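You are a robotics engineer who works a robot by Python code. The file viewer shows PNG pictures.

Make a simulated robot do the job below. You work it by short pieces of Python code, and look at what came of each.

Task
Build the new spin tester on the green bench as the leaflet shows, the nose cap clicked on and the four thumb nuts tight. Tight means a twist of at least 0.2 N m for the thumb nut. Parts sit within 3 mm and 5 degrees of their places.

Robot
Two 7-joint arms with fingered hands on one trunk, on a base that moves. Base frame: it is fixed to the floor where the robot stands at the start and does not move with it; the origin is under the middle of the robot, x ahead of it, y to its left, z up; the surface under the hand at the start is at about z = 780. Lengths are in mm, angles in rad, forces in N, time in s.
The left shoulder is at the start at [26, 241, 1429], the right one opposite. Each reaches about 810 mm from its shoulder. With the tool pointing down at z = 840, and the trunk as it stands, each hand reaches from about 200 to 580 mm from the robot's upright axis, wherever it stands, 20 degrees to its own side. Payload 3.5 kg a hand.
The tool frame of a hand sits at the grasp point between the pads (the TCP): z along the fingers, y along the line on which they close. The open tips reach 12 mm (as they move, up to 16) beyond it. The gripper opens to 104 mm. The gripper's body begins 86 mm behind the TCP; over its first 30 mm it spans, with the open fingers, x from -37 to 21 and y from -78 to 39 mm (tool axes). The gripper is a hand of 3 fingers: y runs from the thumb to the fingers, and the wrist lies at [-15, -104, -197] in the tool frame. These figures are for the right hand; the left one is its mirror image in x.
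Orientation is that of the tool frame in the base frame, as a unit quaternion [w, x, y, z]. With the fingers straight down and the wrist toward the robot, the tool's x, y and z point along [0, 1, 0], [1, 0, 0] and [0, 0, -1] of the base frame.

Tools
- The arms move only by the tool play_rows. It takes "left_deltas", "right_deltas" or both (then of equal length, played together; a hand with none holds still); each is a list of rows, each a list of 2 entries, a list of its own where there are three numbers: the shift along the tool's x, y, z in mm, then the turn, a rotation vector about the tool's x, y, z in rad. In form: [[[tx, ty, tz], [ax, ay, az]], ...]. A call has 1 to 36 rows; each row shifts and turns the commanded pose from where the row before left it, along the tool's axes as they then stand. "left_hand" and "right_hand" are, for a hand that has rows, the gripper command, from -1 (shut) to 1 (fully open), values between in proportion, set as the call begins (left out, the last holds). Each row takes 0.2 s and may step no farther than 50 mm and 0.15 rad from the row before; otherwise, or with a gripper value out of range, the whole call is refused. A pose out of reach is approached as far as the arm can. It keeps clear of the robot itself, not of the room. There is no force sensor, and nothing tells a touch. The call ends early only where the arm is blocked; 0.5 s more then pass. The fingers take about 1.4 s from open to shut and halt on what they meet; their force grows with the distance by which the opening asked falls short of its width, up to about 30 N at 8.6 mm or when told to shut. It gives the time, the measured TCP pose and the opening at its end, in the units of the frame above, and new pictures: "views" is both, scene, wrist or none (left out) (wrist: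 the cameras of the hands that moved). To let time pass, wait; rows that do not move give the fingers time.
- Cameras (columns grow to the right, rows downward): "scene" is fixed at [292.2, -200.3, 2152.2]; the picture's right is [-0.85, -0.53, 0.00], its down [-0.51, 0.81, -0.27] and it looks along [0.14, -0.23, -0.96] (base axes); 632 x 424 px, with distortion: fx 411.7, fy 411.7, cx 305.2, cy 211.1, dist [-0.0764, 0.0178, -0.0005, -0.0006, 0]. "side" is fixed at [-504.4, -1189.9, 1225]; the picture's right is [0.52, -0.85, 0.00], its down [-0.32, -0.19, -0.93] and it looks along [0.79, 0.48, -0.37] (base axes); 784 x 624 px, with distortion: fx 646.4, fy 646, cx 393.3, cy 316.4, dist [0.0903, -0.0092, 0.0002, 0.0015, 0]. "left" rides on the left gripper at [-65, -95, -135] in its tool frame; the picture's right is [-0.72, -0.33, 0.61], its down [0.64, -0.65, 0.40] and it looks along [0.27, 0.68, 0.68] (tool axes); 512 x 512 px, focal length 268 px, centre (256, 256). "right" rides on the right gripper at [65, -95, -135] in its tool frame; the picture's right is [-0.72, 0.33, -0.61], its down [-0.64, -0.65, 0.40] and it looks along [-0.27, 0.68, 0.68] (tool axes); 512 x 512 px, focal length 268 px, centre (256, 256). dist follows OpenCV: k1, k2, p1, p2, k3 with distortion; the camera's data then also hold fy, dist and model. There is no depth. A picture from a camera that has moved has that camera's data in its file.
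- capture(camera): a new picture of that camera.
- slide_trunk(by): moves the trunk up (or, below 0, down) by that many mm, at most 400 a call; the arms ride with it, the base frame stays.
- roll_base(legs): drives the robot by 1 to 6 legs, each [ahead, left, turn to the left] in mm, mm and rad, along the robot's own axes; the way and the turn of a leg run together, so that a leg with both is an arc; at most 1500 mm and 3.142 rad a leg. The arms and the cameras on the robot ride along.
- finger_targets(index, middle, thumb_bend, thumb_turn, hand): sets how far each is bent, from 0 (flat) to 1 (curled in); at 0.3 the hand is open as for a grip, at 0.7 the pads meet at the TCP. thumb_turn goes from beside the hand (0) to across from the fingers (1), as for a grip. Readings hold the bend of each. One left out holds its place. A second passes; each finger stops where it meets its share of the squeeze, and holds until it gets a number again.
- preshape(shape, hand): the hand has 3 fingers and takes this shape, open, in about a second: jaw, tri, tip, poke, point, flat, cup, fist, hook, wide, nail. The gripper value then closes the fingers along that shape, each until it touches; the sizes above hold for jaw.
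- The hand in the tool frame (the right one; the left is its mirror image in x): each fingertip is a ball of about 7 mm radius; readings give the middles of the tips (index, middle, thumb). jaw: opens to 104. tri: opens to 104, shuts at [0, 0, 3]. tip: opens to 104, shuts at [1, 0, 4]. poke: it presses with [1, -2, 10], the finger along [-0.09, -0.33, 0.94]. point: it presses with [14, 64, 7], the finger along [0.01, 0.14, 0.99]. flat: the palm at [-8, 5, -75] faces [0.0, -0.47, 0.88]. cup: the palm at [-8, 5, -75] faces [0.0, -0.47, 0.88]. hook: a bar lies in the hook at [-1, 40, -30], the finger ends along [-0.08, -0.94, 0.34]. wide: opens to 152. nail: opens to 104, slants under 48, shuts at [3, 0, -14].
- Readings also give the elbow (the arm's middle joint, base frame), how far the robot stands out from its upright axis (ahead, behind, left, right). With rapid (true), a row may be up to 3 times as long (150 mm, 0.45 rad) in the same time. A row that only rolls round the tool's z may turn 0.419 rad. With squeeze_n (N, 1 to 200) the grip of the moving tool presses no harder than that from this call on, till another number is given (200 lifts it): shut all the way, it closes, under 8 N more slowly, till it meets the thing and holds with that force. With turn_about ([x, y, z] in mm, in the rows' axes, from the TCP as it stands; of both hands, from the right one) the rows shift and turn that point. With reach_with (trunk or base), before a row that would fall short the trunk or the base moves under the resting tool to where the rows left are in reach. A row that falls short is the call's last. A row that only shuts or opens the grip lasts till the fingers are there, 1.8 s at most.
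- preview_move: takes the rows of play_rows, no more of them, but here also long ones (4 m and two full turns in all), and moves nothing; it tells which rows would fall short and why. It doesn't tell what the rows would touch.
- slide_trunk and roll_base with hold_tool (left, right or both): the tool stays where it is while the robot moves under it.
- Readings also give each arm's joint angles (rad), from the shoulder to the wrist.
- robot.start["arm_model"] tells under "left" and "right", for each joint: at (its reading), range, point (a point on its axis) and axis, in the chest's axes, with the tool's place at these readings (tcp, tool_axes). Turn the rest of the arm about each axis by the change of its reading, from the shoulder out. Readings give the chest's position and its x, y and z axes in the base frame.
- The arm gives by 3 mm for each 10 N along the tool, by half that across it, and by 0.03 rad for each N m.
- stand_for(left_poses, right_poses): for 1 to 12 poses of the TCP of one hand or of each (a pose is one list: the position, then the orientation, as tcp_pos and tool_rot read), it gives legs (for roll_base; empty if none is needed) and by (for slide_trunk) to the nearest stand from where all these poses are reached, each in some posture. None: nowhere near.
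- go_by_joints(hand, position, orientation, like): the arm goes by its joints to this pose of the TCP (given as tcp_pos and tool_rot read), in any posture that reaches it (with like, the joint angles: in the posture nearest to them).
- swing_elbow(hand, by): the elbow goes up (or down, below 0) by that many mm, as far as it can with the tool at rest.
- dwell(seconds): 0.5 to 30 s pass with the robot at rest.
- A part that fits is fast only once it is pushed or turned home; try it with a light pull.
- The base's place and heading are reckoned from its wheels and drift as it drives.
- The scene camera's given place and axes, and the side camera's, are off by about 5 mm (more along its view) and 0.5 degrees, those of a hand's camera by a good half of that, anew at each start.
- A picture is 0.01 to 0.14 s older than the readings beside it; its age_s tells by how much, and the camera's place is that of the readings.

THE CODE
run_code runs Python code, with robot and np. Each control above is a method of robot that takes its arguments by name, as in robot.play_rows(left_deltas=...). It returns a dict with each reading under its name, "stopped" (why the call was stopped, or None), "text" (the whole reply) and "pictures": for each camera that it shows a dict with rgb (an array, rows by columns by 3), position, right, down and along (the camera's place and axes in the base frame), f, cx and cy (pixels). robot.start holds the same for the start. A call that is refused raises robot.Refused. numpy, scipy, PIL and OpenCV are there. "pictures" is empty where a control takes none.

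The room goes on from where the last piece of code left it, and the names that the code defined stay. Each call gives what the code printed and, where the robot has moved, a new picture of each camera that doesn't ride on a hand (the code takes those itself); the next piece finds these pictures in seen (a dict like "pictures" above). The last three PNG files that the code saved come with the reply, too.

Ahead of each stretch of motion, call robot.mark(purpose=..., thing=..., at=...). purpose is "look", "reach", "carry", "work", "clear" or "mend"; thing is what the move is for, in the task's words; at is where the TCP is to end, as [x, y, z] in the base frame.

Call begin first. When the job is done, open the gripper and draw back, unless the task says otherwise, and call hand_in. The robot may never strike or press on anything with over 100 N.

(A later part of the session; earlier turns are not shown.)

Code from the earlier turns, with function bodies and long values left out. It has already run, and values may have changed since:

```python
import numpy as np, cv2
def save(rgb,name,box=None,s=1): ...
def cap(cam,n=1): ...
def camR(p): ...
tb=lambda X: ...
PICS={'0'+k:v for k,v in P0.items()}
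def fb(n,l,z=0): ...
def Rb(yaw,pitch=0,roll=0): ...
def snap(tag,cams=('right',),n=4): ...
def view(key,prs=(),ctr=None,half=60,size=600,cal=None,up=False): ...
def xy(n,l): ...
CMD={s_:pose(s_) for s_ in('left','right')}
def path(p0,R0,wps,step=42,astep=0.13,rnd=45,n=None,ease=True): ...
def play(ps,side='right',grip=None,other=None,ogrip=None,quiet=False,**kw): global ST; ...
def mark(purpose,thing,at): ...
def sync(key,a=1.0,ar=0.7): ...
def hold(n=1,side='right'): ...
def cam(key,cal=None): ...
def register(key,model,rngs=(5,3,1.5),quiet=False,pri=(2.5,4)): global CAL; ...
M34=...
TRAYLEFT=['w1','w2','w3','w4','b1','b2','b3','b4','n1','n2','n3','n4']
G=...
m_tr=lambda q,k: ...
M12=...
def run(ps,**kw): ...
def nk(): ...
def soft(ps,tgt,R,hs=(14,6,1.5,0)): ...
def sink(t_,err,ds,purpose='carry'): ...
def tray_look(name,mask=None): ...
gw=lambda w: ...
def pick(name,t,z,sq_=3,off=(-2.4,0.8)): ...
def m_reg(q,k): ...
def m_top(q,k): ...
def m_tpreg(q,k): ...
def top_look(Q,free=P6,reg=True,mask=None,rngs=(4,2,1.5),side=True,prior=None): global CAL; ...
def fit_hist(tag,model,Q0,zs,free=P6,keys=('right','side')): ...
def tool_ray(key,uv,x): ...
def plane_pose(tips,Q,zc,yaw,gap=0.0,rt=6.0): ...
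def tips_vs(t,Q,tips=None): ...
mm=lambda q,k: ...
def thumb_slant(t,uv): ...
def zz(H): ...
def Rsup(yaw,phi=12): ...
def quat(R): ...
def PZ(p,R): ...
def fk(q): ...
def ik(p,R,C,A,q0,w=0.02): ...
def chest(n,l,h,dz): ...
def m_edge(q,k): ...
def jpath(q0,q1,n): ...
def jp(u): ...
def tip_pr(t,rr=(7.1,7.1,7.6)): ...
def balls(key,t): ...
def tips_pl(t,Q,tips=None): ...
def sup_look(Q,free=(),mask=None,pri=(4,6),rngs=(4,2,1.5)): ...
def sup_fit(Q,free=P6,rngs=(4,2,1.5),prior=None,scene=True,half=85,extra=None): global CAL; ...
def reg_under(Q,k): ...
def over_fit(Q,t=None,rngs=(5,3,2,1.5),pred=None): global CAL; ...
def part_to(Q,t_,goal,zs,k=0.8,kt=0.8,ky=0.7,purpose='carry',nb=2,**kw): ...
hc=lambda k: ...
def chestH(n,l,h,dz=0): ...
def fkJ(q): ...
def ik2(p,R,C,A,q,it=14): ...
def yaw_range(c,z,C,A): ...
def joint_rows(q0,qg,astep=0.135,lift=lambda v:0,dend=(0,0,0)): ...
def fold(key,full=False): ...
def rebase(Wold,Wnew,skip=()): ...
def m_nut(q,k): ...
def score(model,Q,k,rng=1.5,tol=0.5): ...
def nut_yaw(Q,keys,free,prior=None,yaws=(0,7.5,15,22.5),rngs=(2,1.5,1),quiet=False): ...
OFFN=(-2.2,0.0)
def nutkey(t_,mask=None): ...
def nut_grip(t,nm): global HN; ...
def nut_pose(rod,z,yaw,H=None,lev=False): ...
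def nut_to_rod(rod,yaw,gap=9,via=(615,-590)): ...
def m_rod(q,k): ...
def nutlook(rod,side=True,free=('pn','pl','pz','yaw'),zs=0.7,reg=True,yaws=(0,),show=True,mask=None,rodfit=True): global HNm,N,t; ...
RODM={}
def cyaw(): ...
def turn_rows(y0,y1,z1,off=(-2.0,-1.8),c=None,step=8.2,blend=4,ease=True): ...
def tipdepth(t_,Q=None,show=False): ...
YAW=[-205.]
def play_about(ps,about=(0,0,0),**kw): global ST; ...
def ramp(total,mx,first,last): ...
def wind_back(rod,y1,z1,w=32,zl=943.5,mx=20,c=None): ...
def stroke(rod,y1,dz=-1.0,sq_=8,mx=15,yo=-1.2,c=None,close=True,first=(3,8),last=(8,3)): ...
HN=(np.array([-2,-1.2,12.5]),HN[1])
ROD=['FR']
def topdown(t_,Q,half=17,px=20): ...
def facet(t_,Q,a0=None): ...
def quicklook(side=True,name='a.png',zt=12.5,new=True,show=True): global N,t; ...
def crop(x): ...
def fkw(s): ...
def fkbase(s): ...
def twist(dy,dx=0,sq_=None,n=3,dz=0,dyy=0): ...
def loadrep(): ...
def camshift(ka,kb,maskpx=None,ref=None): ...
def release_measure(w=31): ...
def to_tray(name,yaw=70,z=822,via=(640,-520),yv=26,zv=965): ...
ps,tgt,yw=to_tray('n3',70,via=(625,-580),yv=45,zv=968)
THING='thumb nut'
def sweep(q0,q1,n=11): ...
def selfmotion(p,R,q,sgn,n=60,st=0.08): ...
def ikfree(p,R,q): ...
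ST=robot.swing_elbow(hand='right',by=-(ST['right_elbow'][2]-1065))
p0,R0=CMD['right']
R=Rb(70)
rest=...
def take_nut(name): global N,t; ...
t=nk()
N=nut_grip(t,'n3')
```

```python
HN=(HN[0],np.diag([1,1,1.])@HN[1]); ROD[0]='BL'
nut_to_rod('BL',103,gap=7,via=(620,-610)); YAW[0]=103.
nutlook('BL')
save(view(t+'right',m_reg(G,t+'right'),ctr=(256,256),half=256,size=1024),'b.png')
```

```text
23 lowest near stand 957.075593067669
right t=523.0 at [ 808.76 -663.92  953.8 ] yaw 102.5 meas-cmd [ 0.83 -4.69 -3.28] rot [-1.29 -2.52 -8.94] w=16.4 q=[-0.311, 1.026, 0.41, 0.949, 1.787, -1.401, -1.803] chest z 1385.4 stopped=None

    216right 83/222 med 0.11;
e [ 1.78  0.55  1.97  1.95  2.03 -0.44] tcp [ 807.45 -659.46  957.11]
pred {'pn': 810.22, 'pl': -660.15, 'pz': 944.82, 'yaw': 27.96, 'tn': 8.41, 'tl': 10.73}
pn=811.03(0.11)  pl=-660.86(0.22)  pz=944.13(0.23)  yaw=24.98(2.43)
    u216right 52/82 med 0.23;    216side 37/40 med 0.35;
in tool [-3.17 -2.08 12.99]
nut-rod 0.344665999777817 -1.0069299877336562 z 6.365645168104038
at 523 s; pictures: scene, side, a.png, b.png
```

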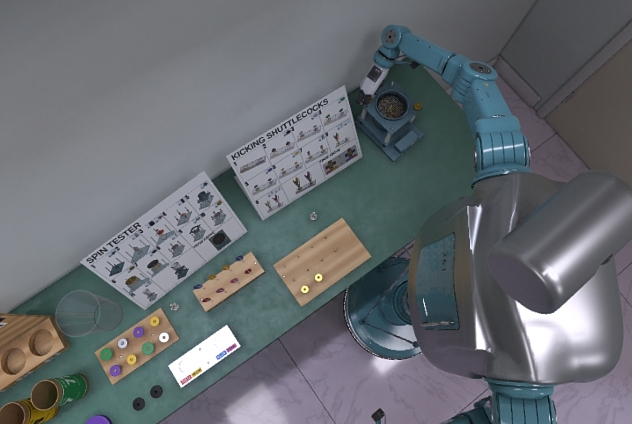

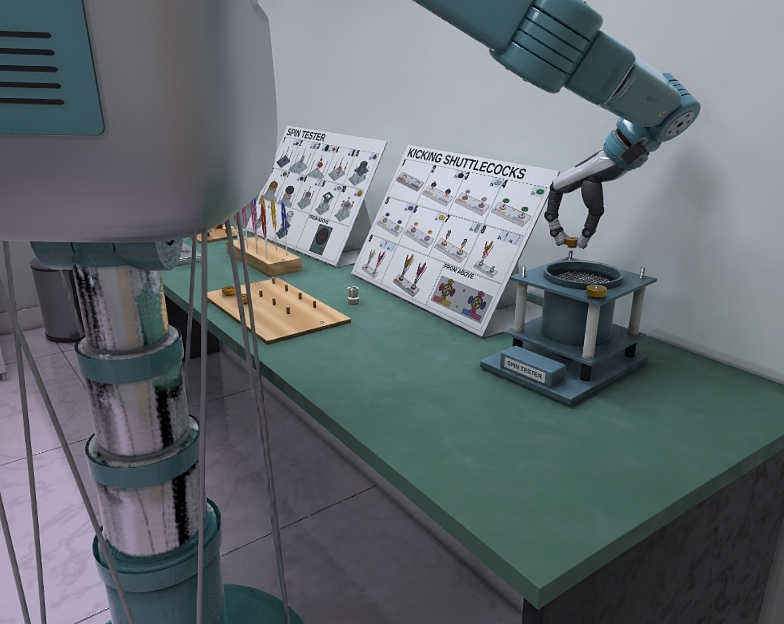

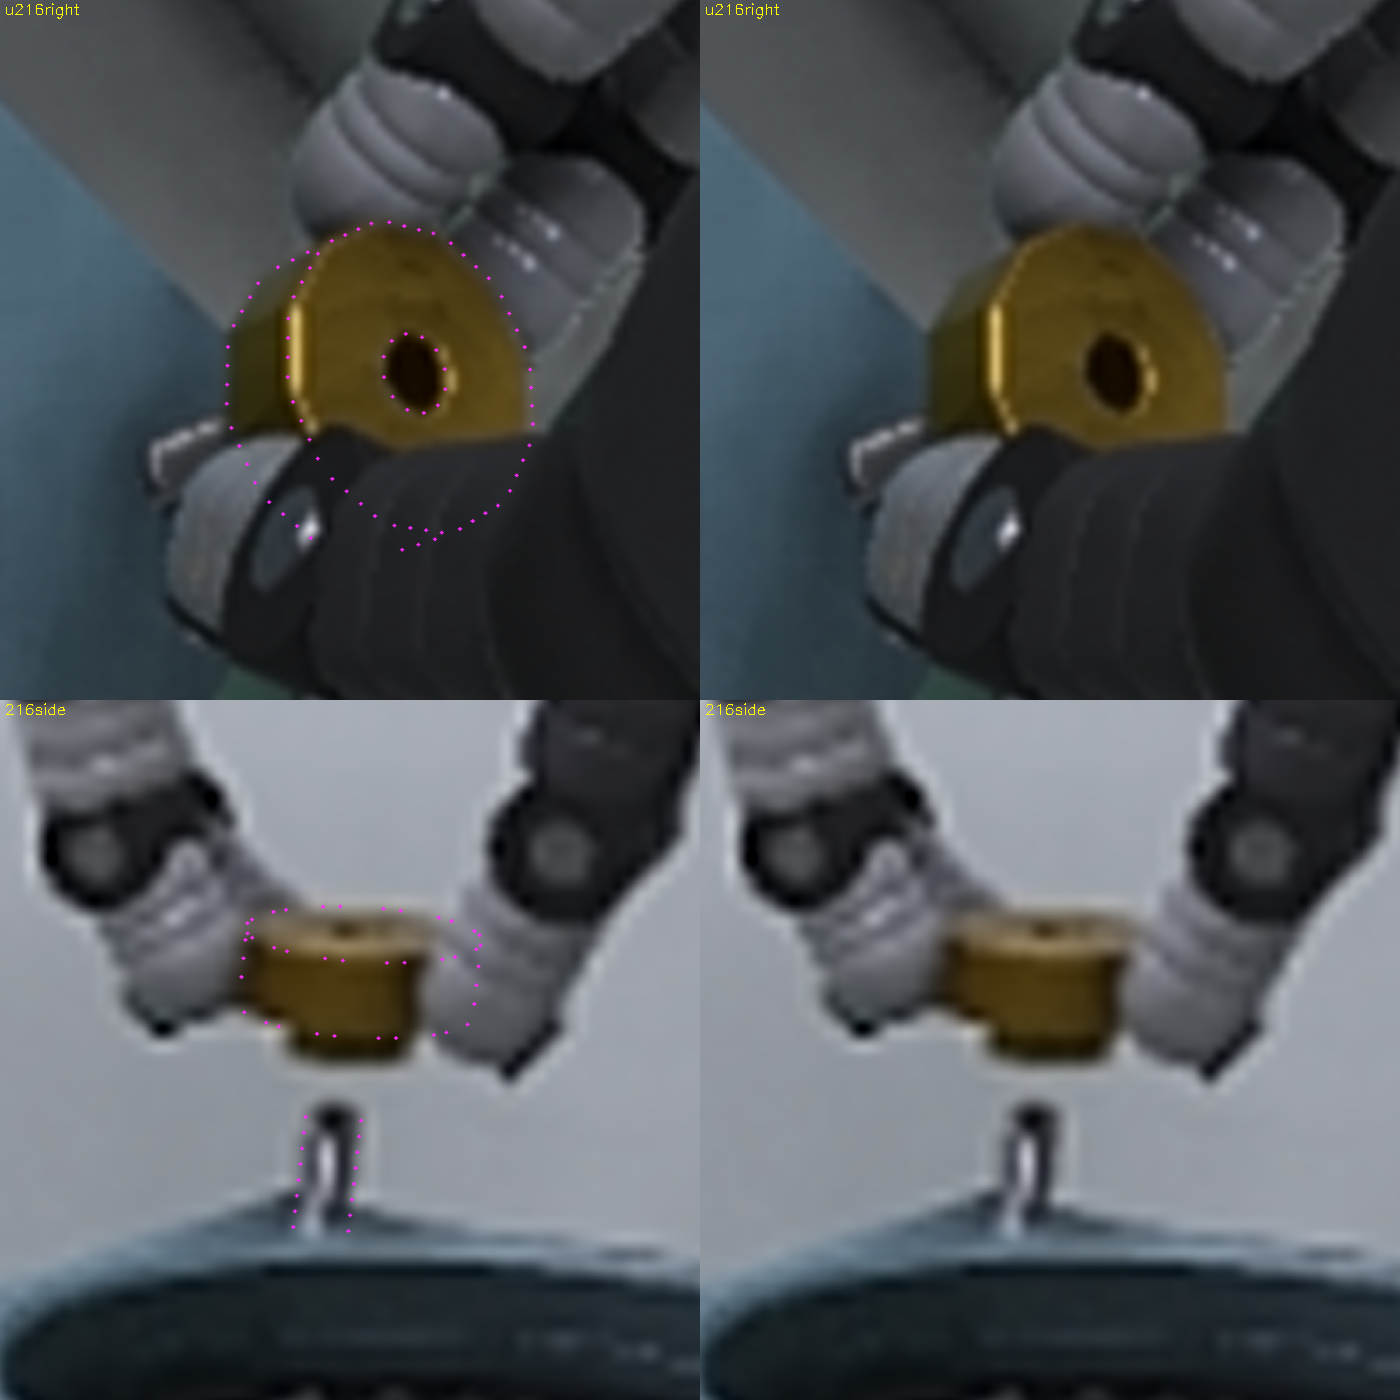

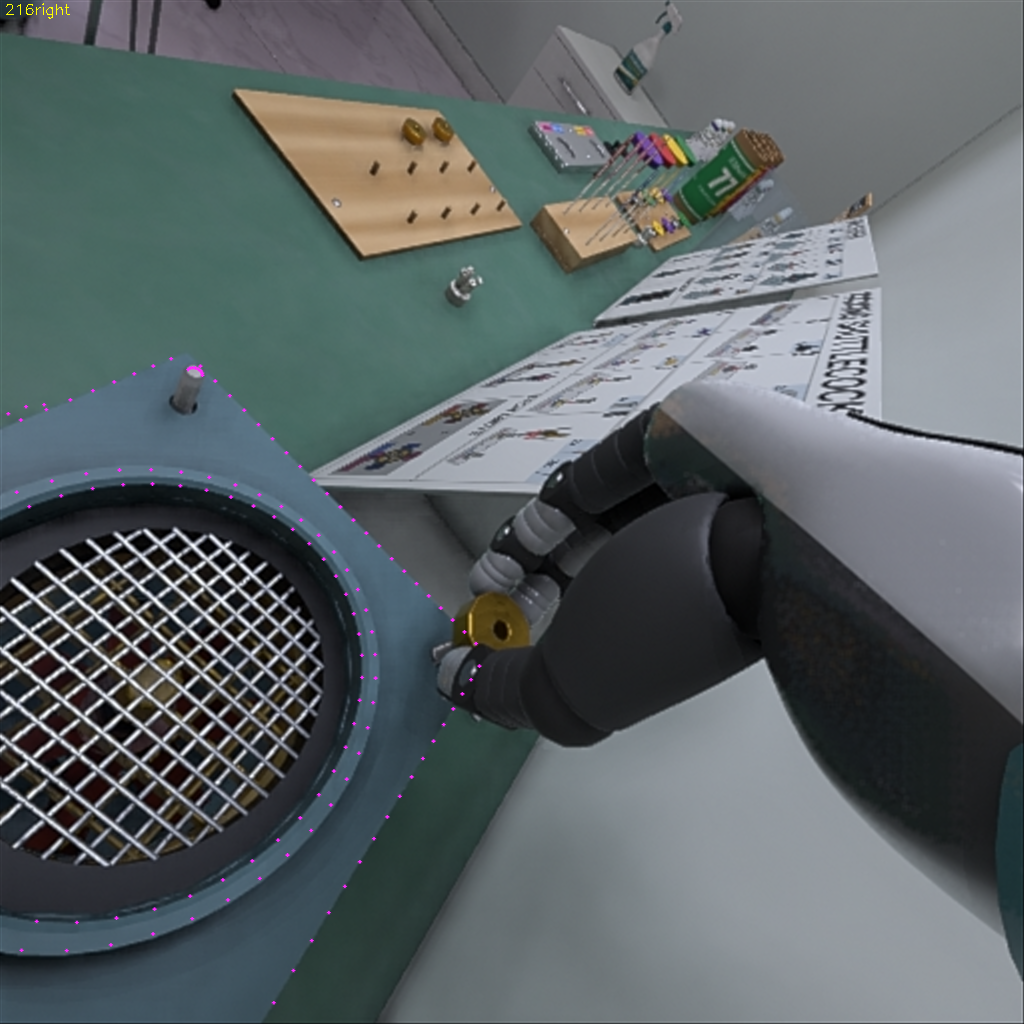

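```python
HN=(0.3*HN[0]+0.7*HNm[0],HN[1])
sink(t,(-0.4,0.95),(1.5,3,4))
nutlook('BL')
```

```text
right t=523.9 at [ 808.48 -661.44  950.  ] yaw 102.5 meas-cmd [ 1.43 -2.93 -3.11] rot [ 4.03  0.93 -5.78] w=16.4 q=[-0.297, 1.023, 0.398, 0.942, 1.782, -1.396, -1.806] chest z 1385.4 stopped=None

    217right 81/220 med 0.10;
e [ 0.89  1.23  1.1   2.2   2.24 -0.81] tcp [ 807.03 -658.03  953.53]
pred {'pn': 810.36, 'pl': -659.24, 'pz': 940.75, 'yaw': 27.95, 'tn': 8.41, 'tl': 12.22}
pn=810.70(0.11)  pl=-659.25(0.22)  pz=940.24(0.23)  yaw=23.56(2.39)
    u217right 53/82 med 0.27;    217side 37/40 med 0.25;
in tool [-3.31 -1.9  13.3 ]
nut-rod 0.01448851787483818 0.594485131848387 z 2.4692858876838955
at 524 s; pictures: scene, side, a.png
```

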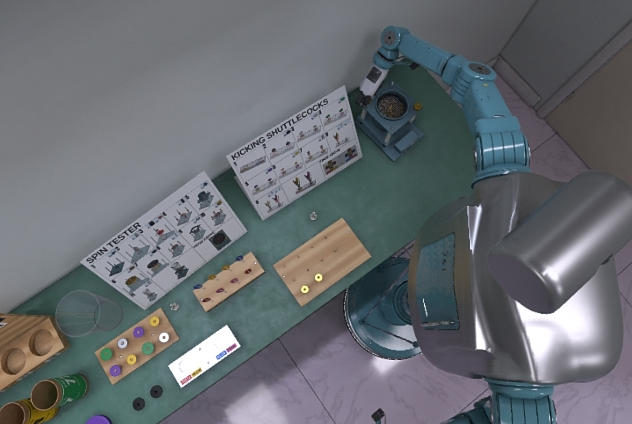

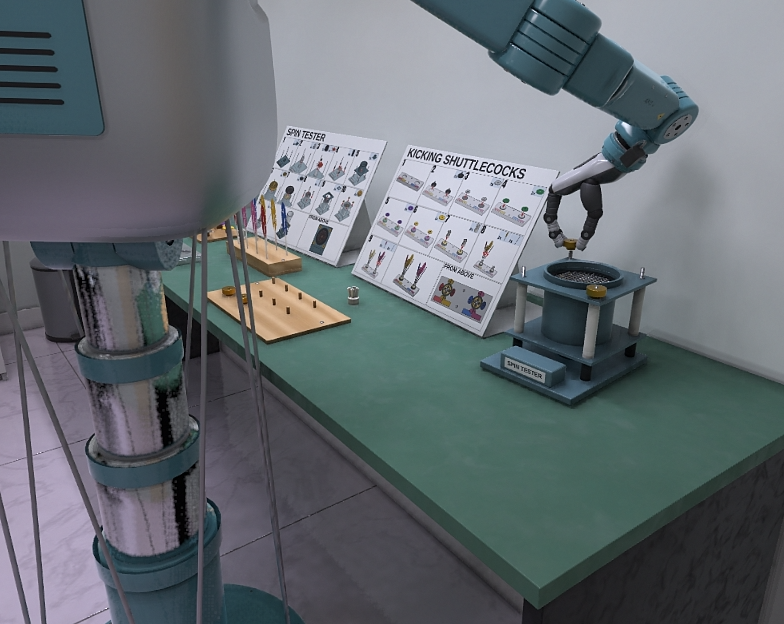

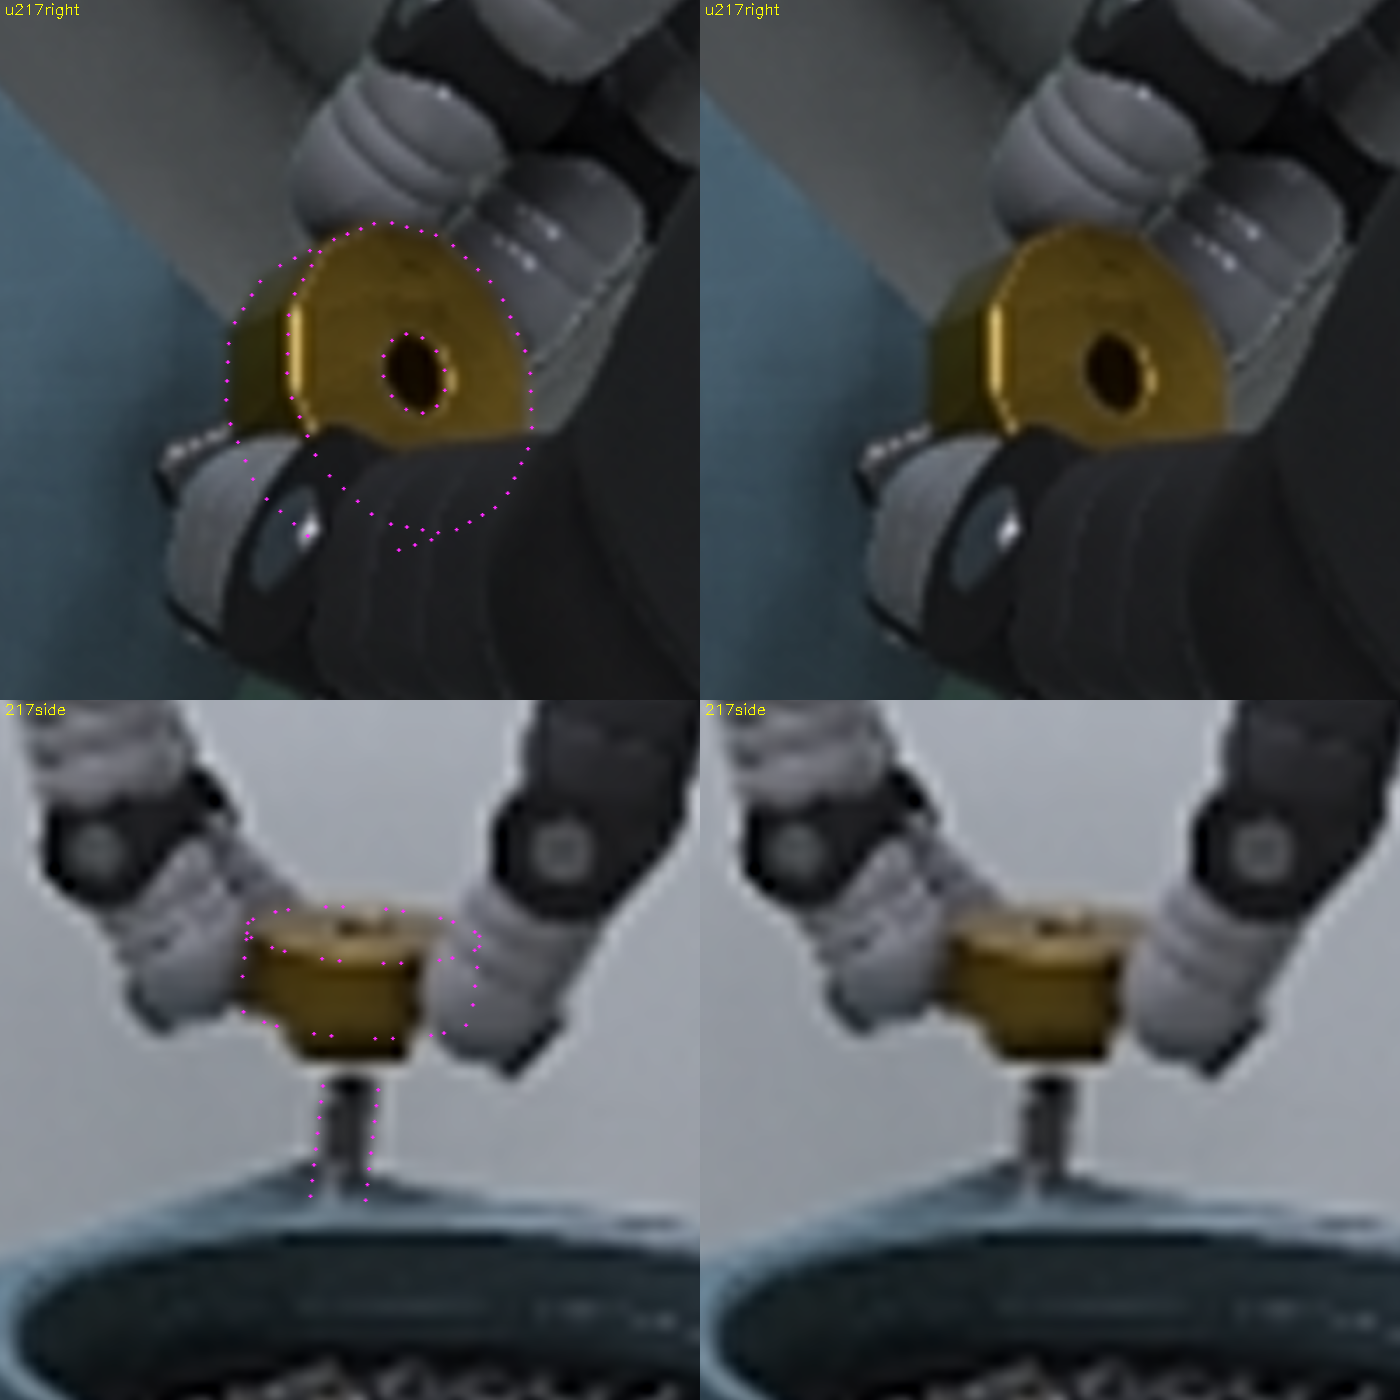

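```python
HN=(0.5*HN[0]+0.5*HNm[0],HN[1])
sink(t,(0,-0.1),(1.5,3,4.7,6.5))
nutlook('BL')
```

```text
right t=525.0 at [ 808.96 -661.56  945.  ] yaw 102.5 meas-cmd [ 1.93 -3.43 -2.03] rot [ 3.62  0.31 -5.72] w=16.4 q=[-0.272, 1.014, 0.379, 0.916, 1.775, -1.395, -1.824] chest z 1385.4 stopped=None

    218right 83/200 med 0.12;
e [ 0.82  1.25  0.75  3.09  3.15 -1.14] tcp [ 806.97 -658.16  947.6 ]
pred {'pn': 810.47, 'pl': -659.37, 'pz': 934.56, 'yaw': 27.92, 'tn': 8.49, 'tl': 11.43}
pn=810.60(0.12)  pl=-659.46(0.22)  pz=934.54(0.24)  yaw=27.75(2.42)
    u218right 48/82 med 0.36;    218side 39/40 med 0.32;
in tool [-3.26 -1.98 13.07]
nut-rod -0.08016145358283211 0.3867055448993142 z -3.2284607316453275
at 525 s; pictures: scene, side, a.png
```

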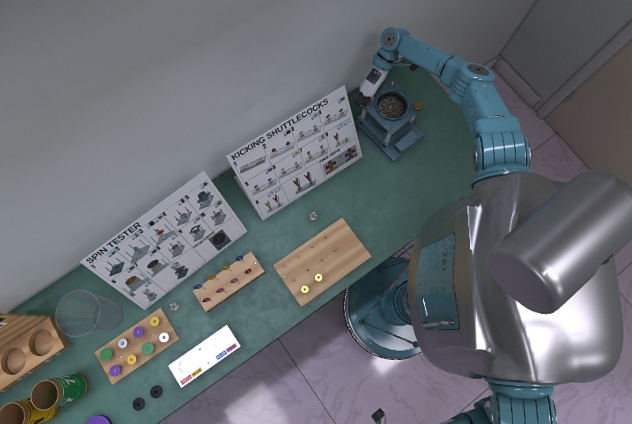

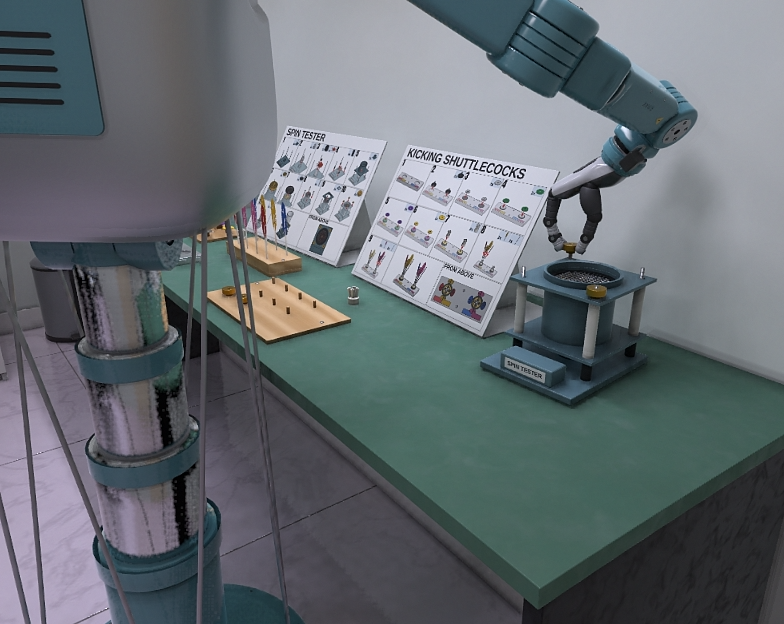

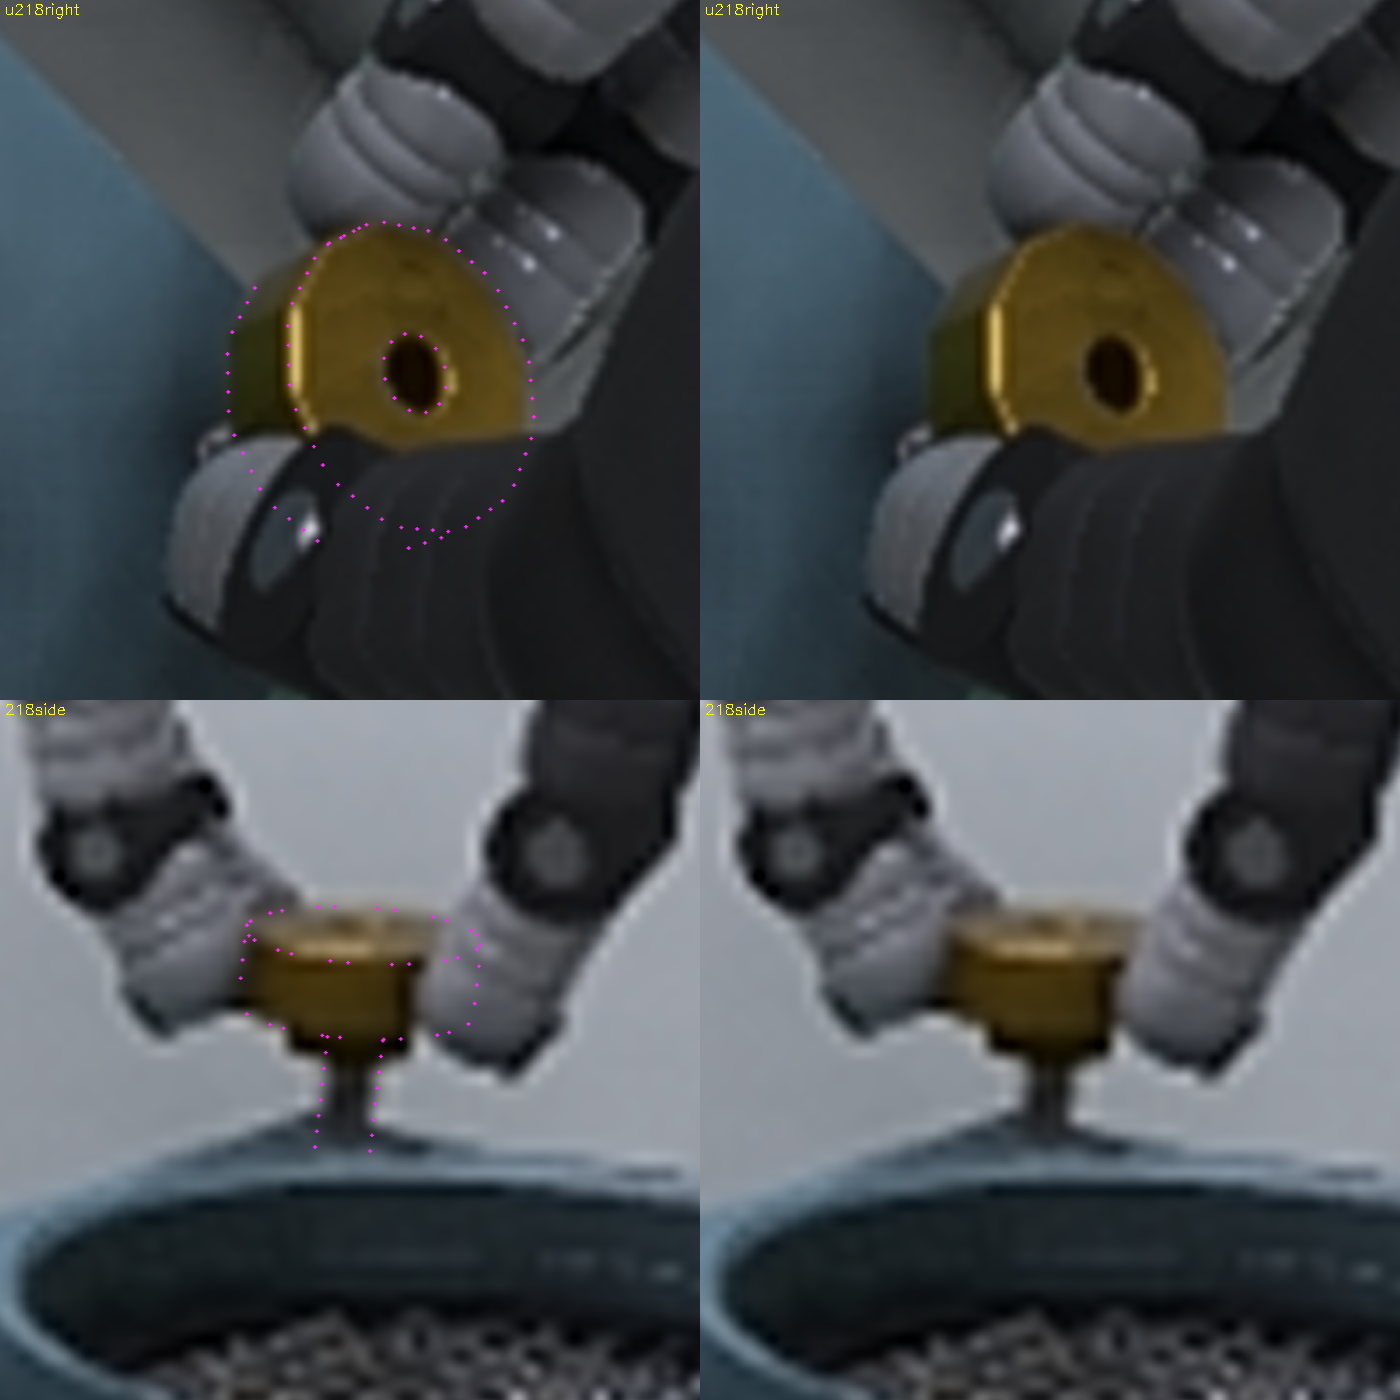

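```python
p=cam('216right'); Rc=camR(p); nrm=fb(262,0,-152); nrm=nrm/np.linalg.norm(nrm); P0=fb(705,0,784)
for u_ in[(312/2,483/2),(420/2,488/2),(535/2,493/2)]:
    d=np.r_[(np.array(u_)-256)/p['f'],1]@Rc; s=((P0-p['position'])@nrm)/(d@nrm); print(tb(p['position']+s*d))
p=cam('218side'); 
for u_ in[(559,170),(483,336)]:
    d=np.r_[(np.array(u_)-[p['cx'],p['cy']])/p['f'],1]; r2=d[0]**2+d[1]**2; d[:2]/=1+0.0903*r2; d=d@camR(p); s=((P0-p['position'])@nrm)/(d@nrm); print(tb(p['position']+s*d))
RODM['BL']=(810.65,-659.6)
sink(t,(0,-0.1),(3,6,8.5,10.2))
nutlook('BL',show=False); Q=quicklook(new=False,zt=12)
```

```text
[ 711.2  -573.79  794.69]
[ 756.99 -576.64  873.62]
[ 792.43 -578.54  934.7 ]
[ 858.08 -582.25 1047.86]
[ 707.48 -581.71  788.28]
right t=526.3 at [ 808.83 -662.27  934.4 ] yaw 102.5 meas-cmd [ 1.86 -4.01 -3.  ] rot [ 5.35 -1.06 -5.15] w=17.0 q=[-0.22, 1.004, 0.342, 0.862, 1.759, -1.395, -1.859] chest z 1385.2 stopped=None

    219right 78/200 med 0.38;
e [-0.12 -0.22 -1.63  1.59  1.7   3.94] tcp [ 805.71 -660.11  940.07]
pred {'pn': 809.24, 'pl': -661.3, 'pz': 927.04, 'yaw': 28.07, 'tn': 6.35, 'tl': 10.8}
pn=808.90(0.12)  pl=-661.36(0.21)  pz=926.20(0.23)  yaw=23.26(2.52)
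    u219right 53/82 med 0.17;    219side 35/40 med 0.17;
in tool [-2.8  -1.84 13.88]
nut-rod -1.7821793797727423 -1.5154062450014862 z -11.564200287086805
219 tip over nut -0.6 0.16 facet (np.float64(23.0), np.float64(0.48), np.float64(0.99), np.int64(144)) in hand 10.1 hand yaw 102.9 nut in tool [-2.06 -3.31 12.02]
at 526 s; pictures: scene, side, a.png
```

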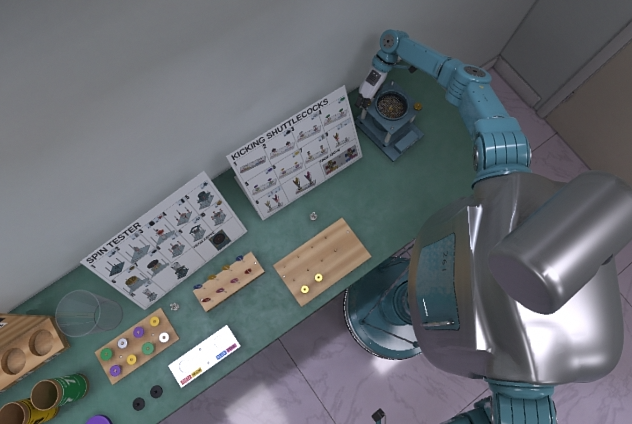

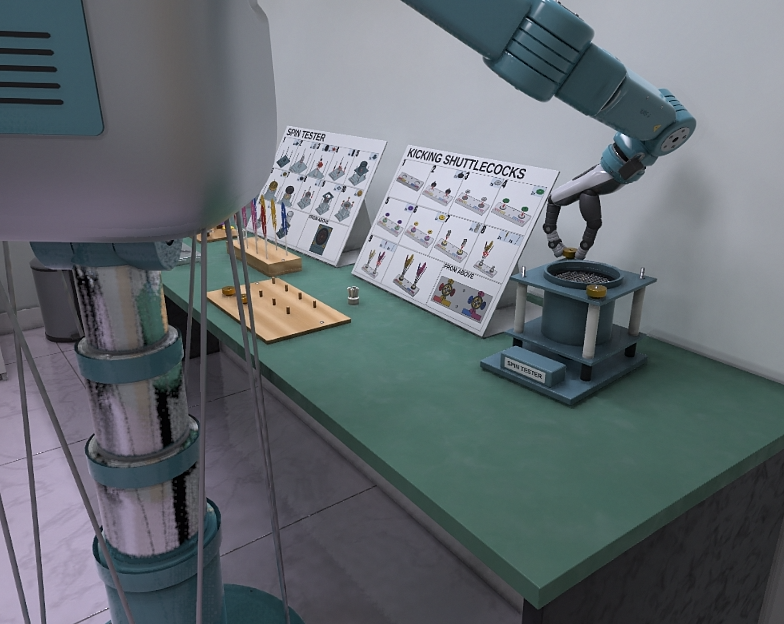

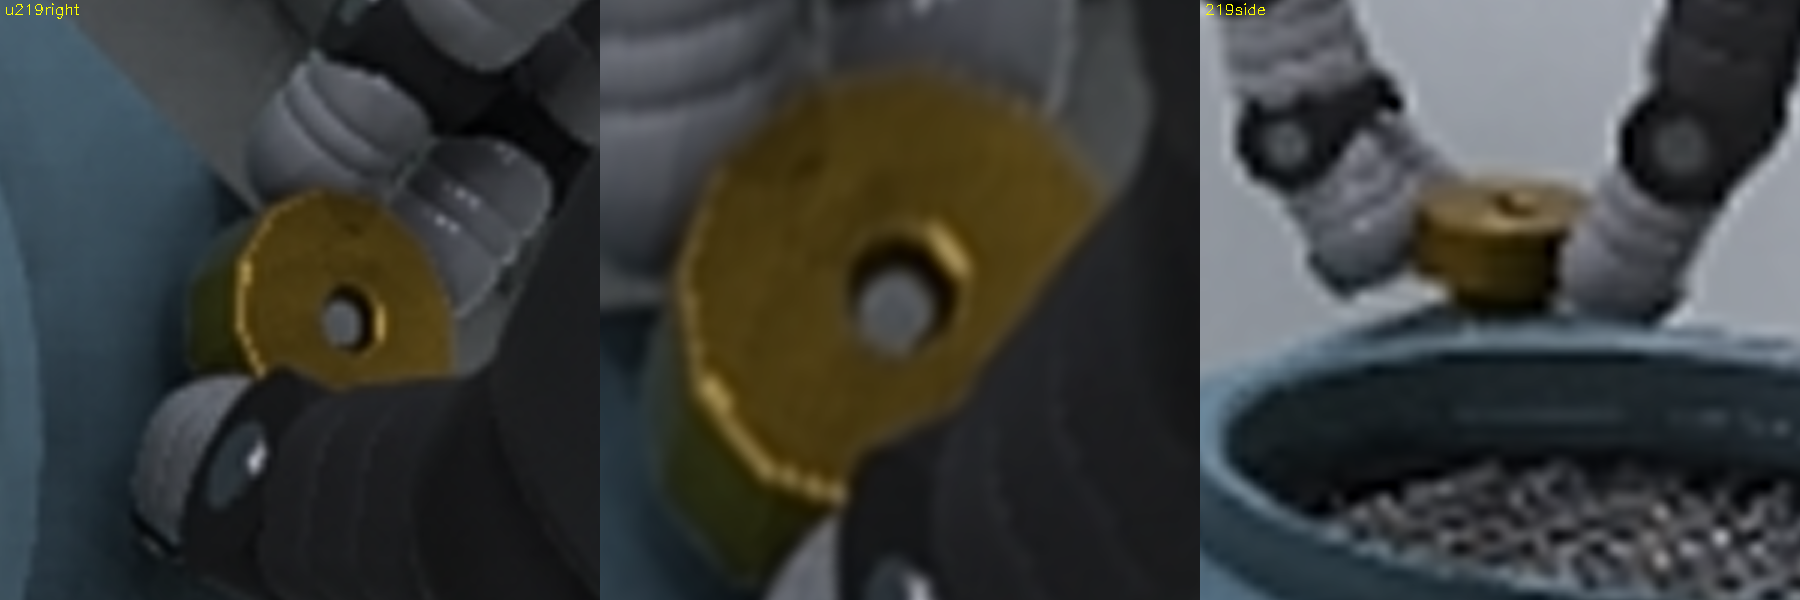

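```python
def stroke2(rod,y1,dz=-0.4,sq_=8,mx=18,a=(-2,-1.2),close=True,first=(4,8),last=(8,4)):
    p0,R0=CMD['right']; y0=YAW[0]; a=np.array([a[0],a[1],0.]); A0=p0+R0@a; A1=np.r_[xy(*RODM[rod]),A0[2]+dz]
    d=ramp(y1-y0,mx,first,last); ys=y0+np.cumsum(d); ps=[(p0,R0)] if close else []; nf=len(first)
    for i,y in enumerate(ys):
        f=min(1,(i+1)/nf); R=Rb(y); ps.append((A0+(A1-A0)*f-R@a,R))
    mark('work',THING,ps[-1][0]); r=play_about(ps,a,squeeze_n=sq_,right_hand=-1); YAW[0]=y1; print('   ',ST['right_fingertips']); return r
def back2(rod,y1,z1,w=31,zl=941.5,mx=22,a=(-2,0)):
    p0,R0=CMD['right']; y0=YAW[0]; c=xy(*RODM[rod]); a=np.array([a[0],a[1],0.]); A0=p0+R0@a
    d=ramp(y1-y0,mx,(0,4,8,16),(15,8,3)); ys=y0+np.cumsum(d); n=len(ys); ps=[]
    for i,y in enumerate(ys):
        f={0:0.0,1:0.5}.get(i,1); g={n-2:0.65,n-1:1}.get(i,0)
        A=A0+(np.r_[c,zl]-A0)*f; A[2]+=(z1-zl)*g; R=Rb(y); ps.append((A-R@a,R))
    if abs(d[0])<1e-9: ps[0]=(p0,R0)
    mark('reach',THING,ps[-1][0]); r=play_about(ps,a,right_hand=gw(w)); YAW[0]=y1; return r
print(cyaw(),tb(CMD['right'][0]))
stroke2('BL',-52,dz=-1.0,sq_=6,mx=14,a=(-2.9,-1.8),close=False)
Q=quicklook(); save(PICS[t+'side']['rgb'],'b.png',box=(440,40,740,340),s=3); save(PICS[t+'right']['rgb'],'c.png',s=1.5)
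```

```text
102.78311051676857 [ 806.97 -658.26  937.4 ]
right t=529.5 at [ 815.61 -663.98  935.5 ] yaw -52.2 meas-cmd [ 1.57 -4.75 -0.91] rot [ 8.21 -2.15 -4.18] w=15.1 q=[-0.106, 0.354, 0.637, 1.663, -0.232, -1.525, 1.21] chest z 1386.5 stopped=None
    [[6.0, 13.0, 3.1], [-10.9, 13.9, 4.1], [0.4, -18.6, 4.2]]
220 tip over nut -0.6 0.14 facet (np.float64(8.5), np.float64(1.48), np.float64(1.57), np.int64(132)) in hand 0.4 hand yaw -51.9 nut in tool [-3.24 -2.23 12.5 ]
at 530 s; pictures: scene, side, a.png, b.png, c.png
```

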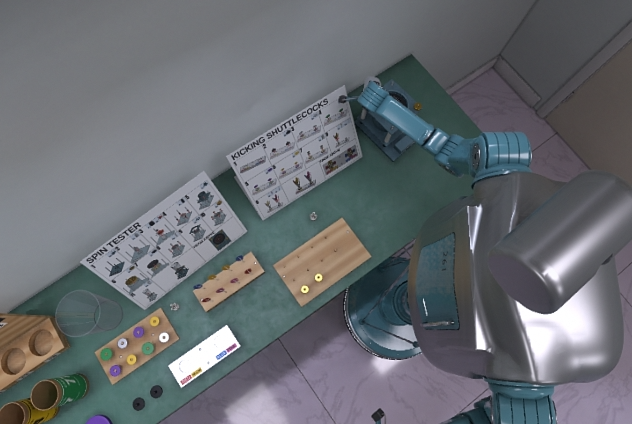

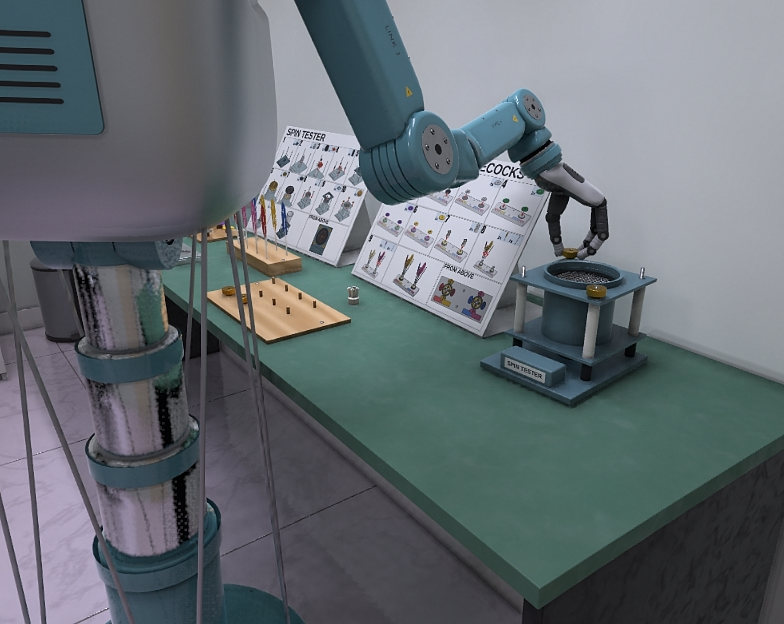

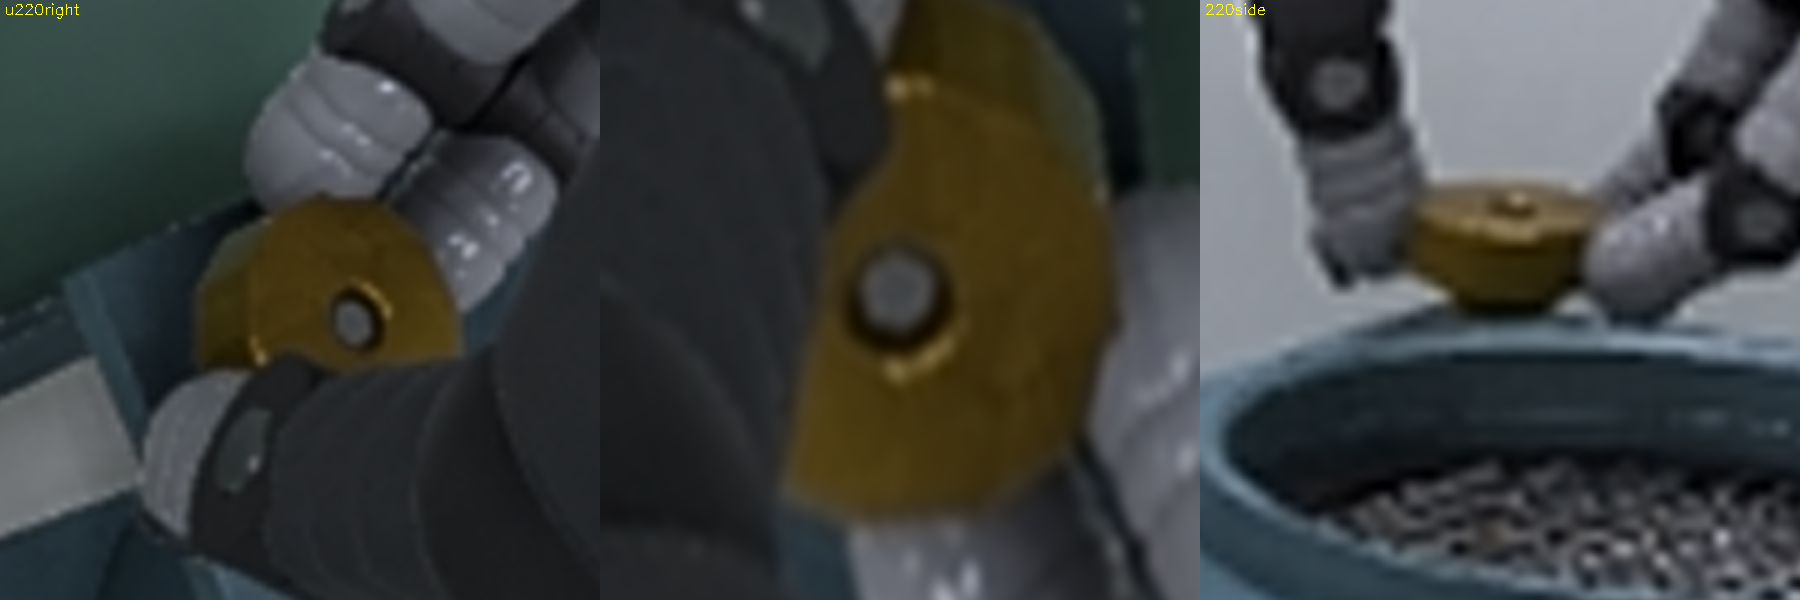

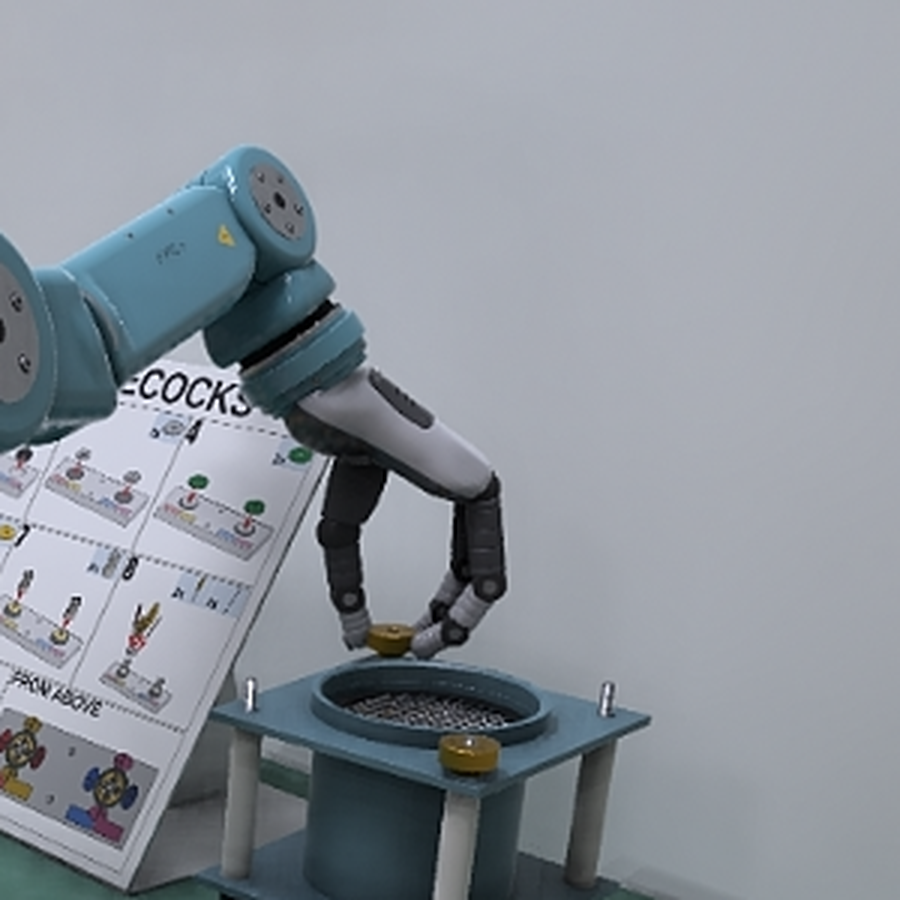

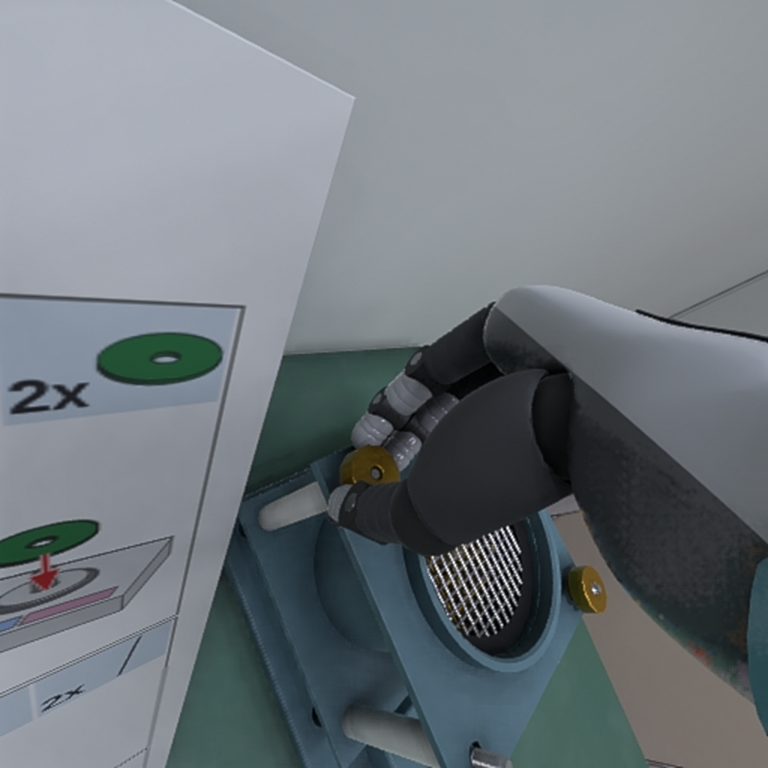

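```python
TURNED={'BL':155.}
def cycle(rod,ya,yb,z,**kw):
    ok=back2(rod,ya,z,zl=z+5.5)
    if not ok: return False
    ok=stroke2(rod,yb,**kw); TURNED[rod]+=ya-yb
    f=np.array(ST['right_fingertips']); gap=f[:2,1].mean()-f[2,1]
    return ok and 29<gap<37
back2('BL',122,936.5,zl=942); print(ST['right_fingertips'])
Q=quicklook(); save(seen['scene']['rgb'] if False else cap('scene',2)['rgb'],'b.png',box=(300,0,560,200),s=3)
```

```text
right t=533.6 at [ 811.35 -663.38  932.3 ] yaw 121.9 meas-cmd [ 2.4  -2.72 -4.2 ] rot [ 8.94  0.12 -2.18] w=31.3 q=[0.225, 1.033, -0.007, 0.466, 1.653, -1.609, -2.283] chest z 1388.6 stopped=None
[[6.0, 22.2, 3.4], [-11.6, 22.3, 3.5], [-0.4, -23.2, 2.2]]
221 tip over nut -0.95 0.38 facet (np.float64(21.0), np.float64(0.67), np.float64(1.26), np.int64(172)) in hand 18.9 hand yaw 122.1 nut in tool [-0.56  0.86 12.51]
at 534 s; pictures: scene, side, a.png, b.png
```

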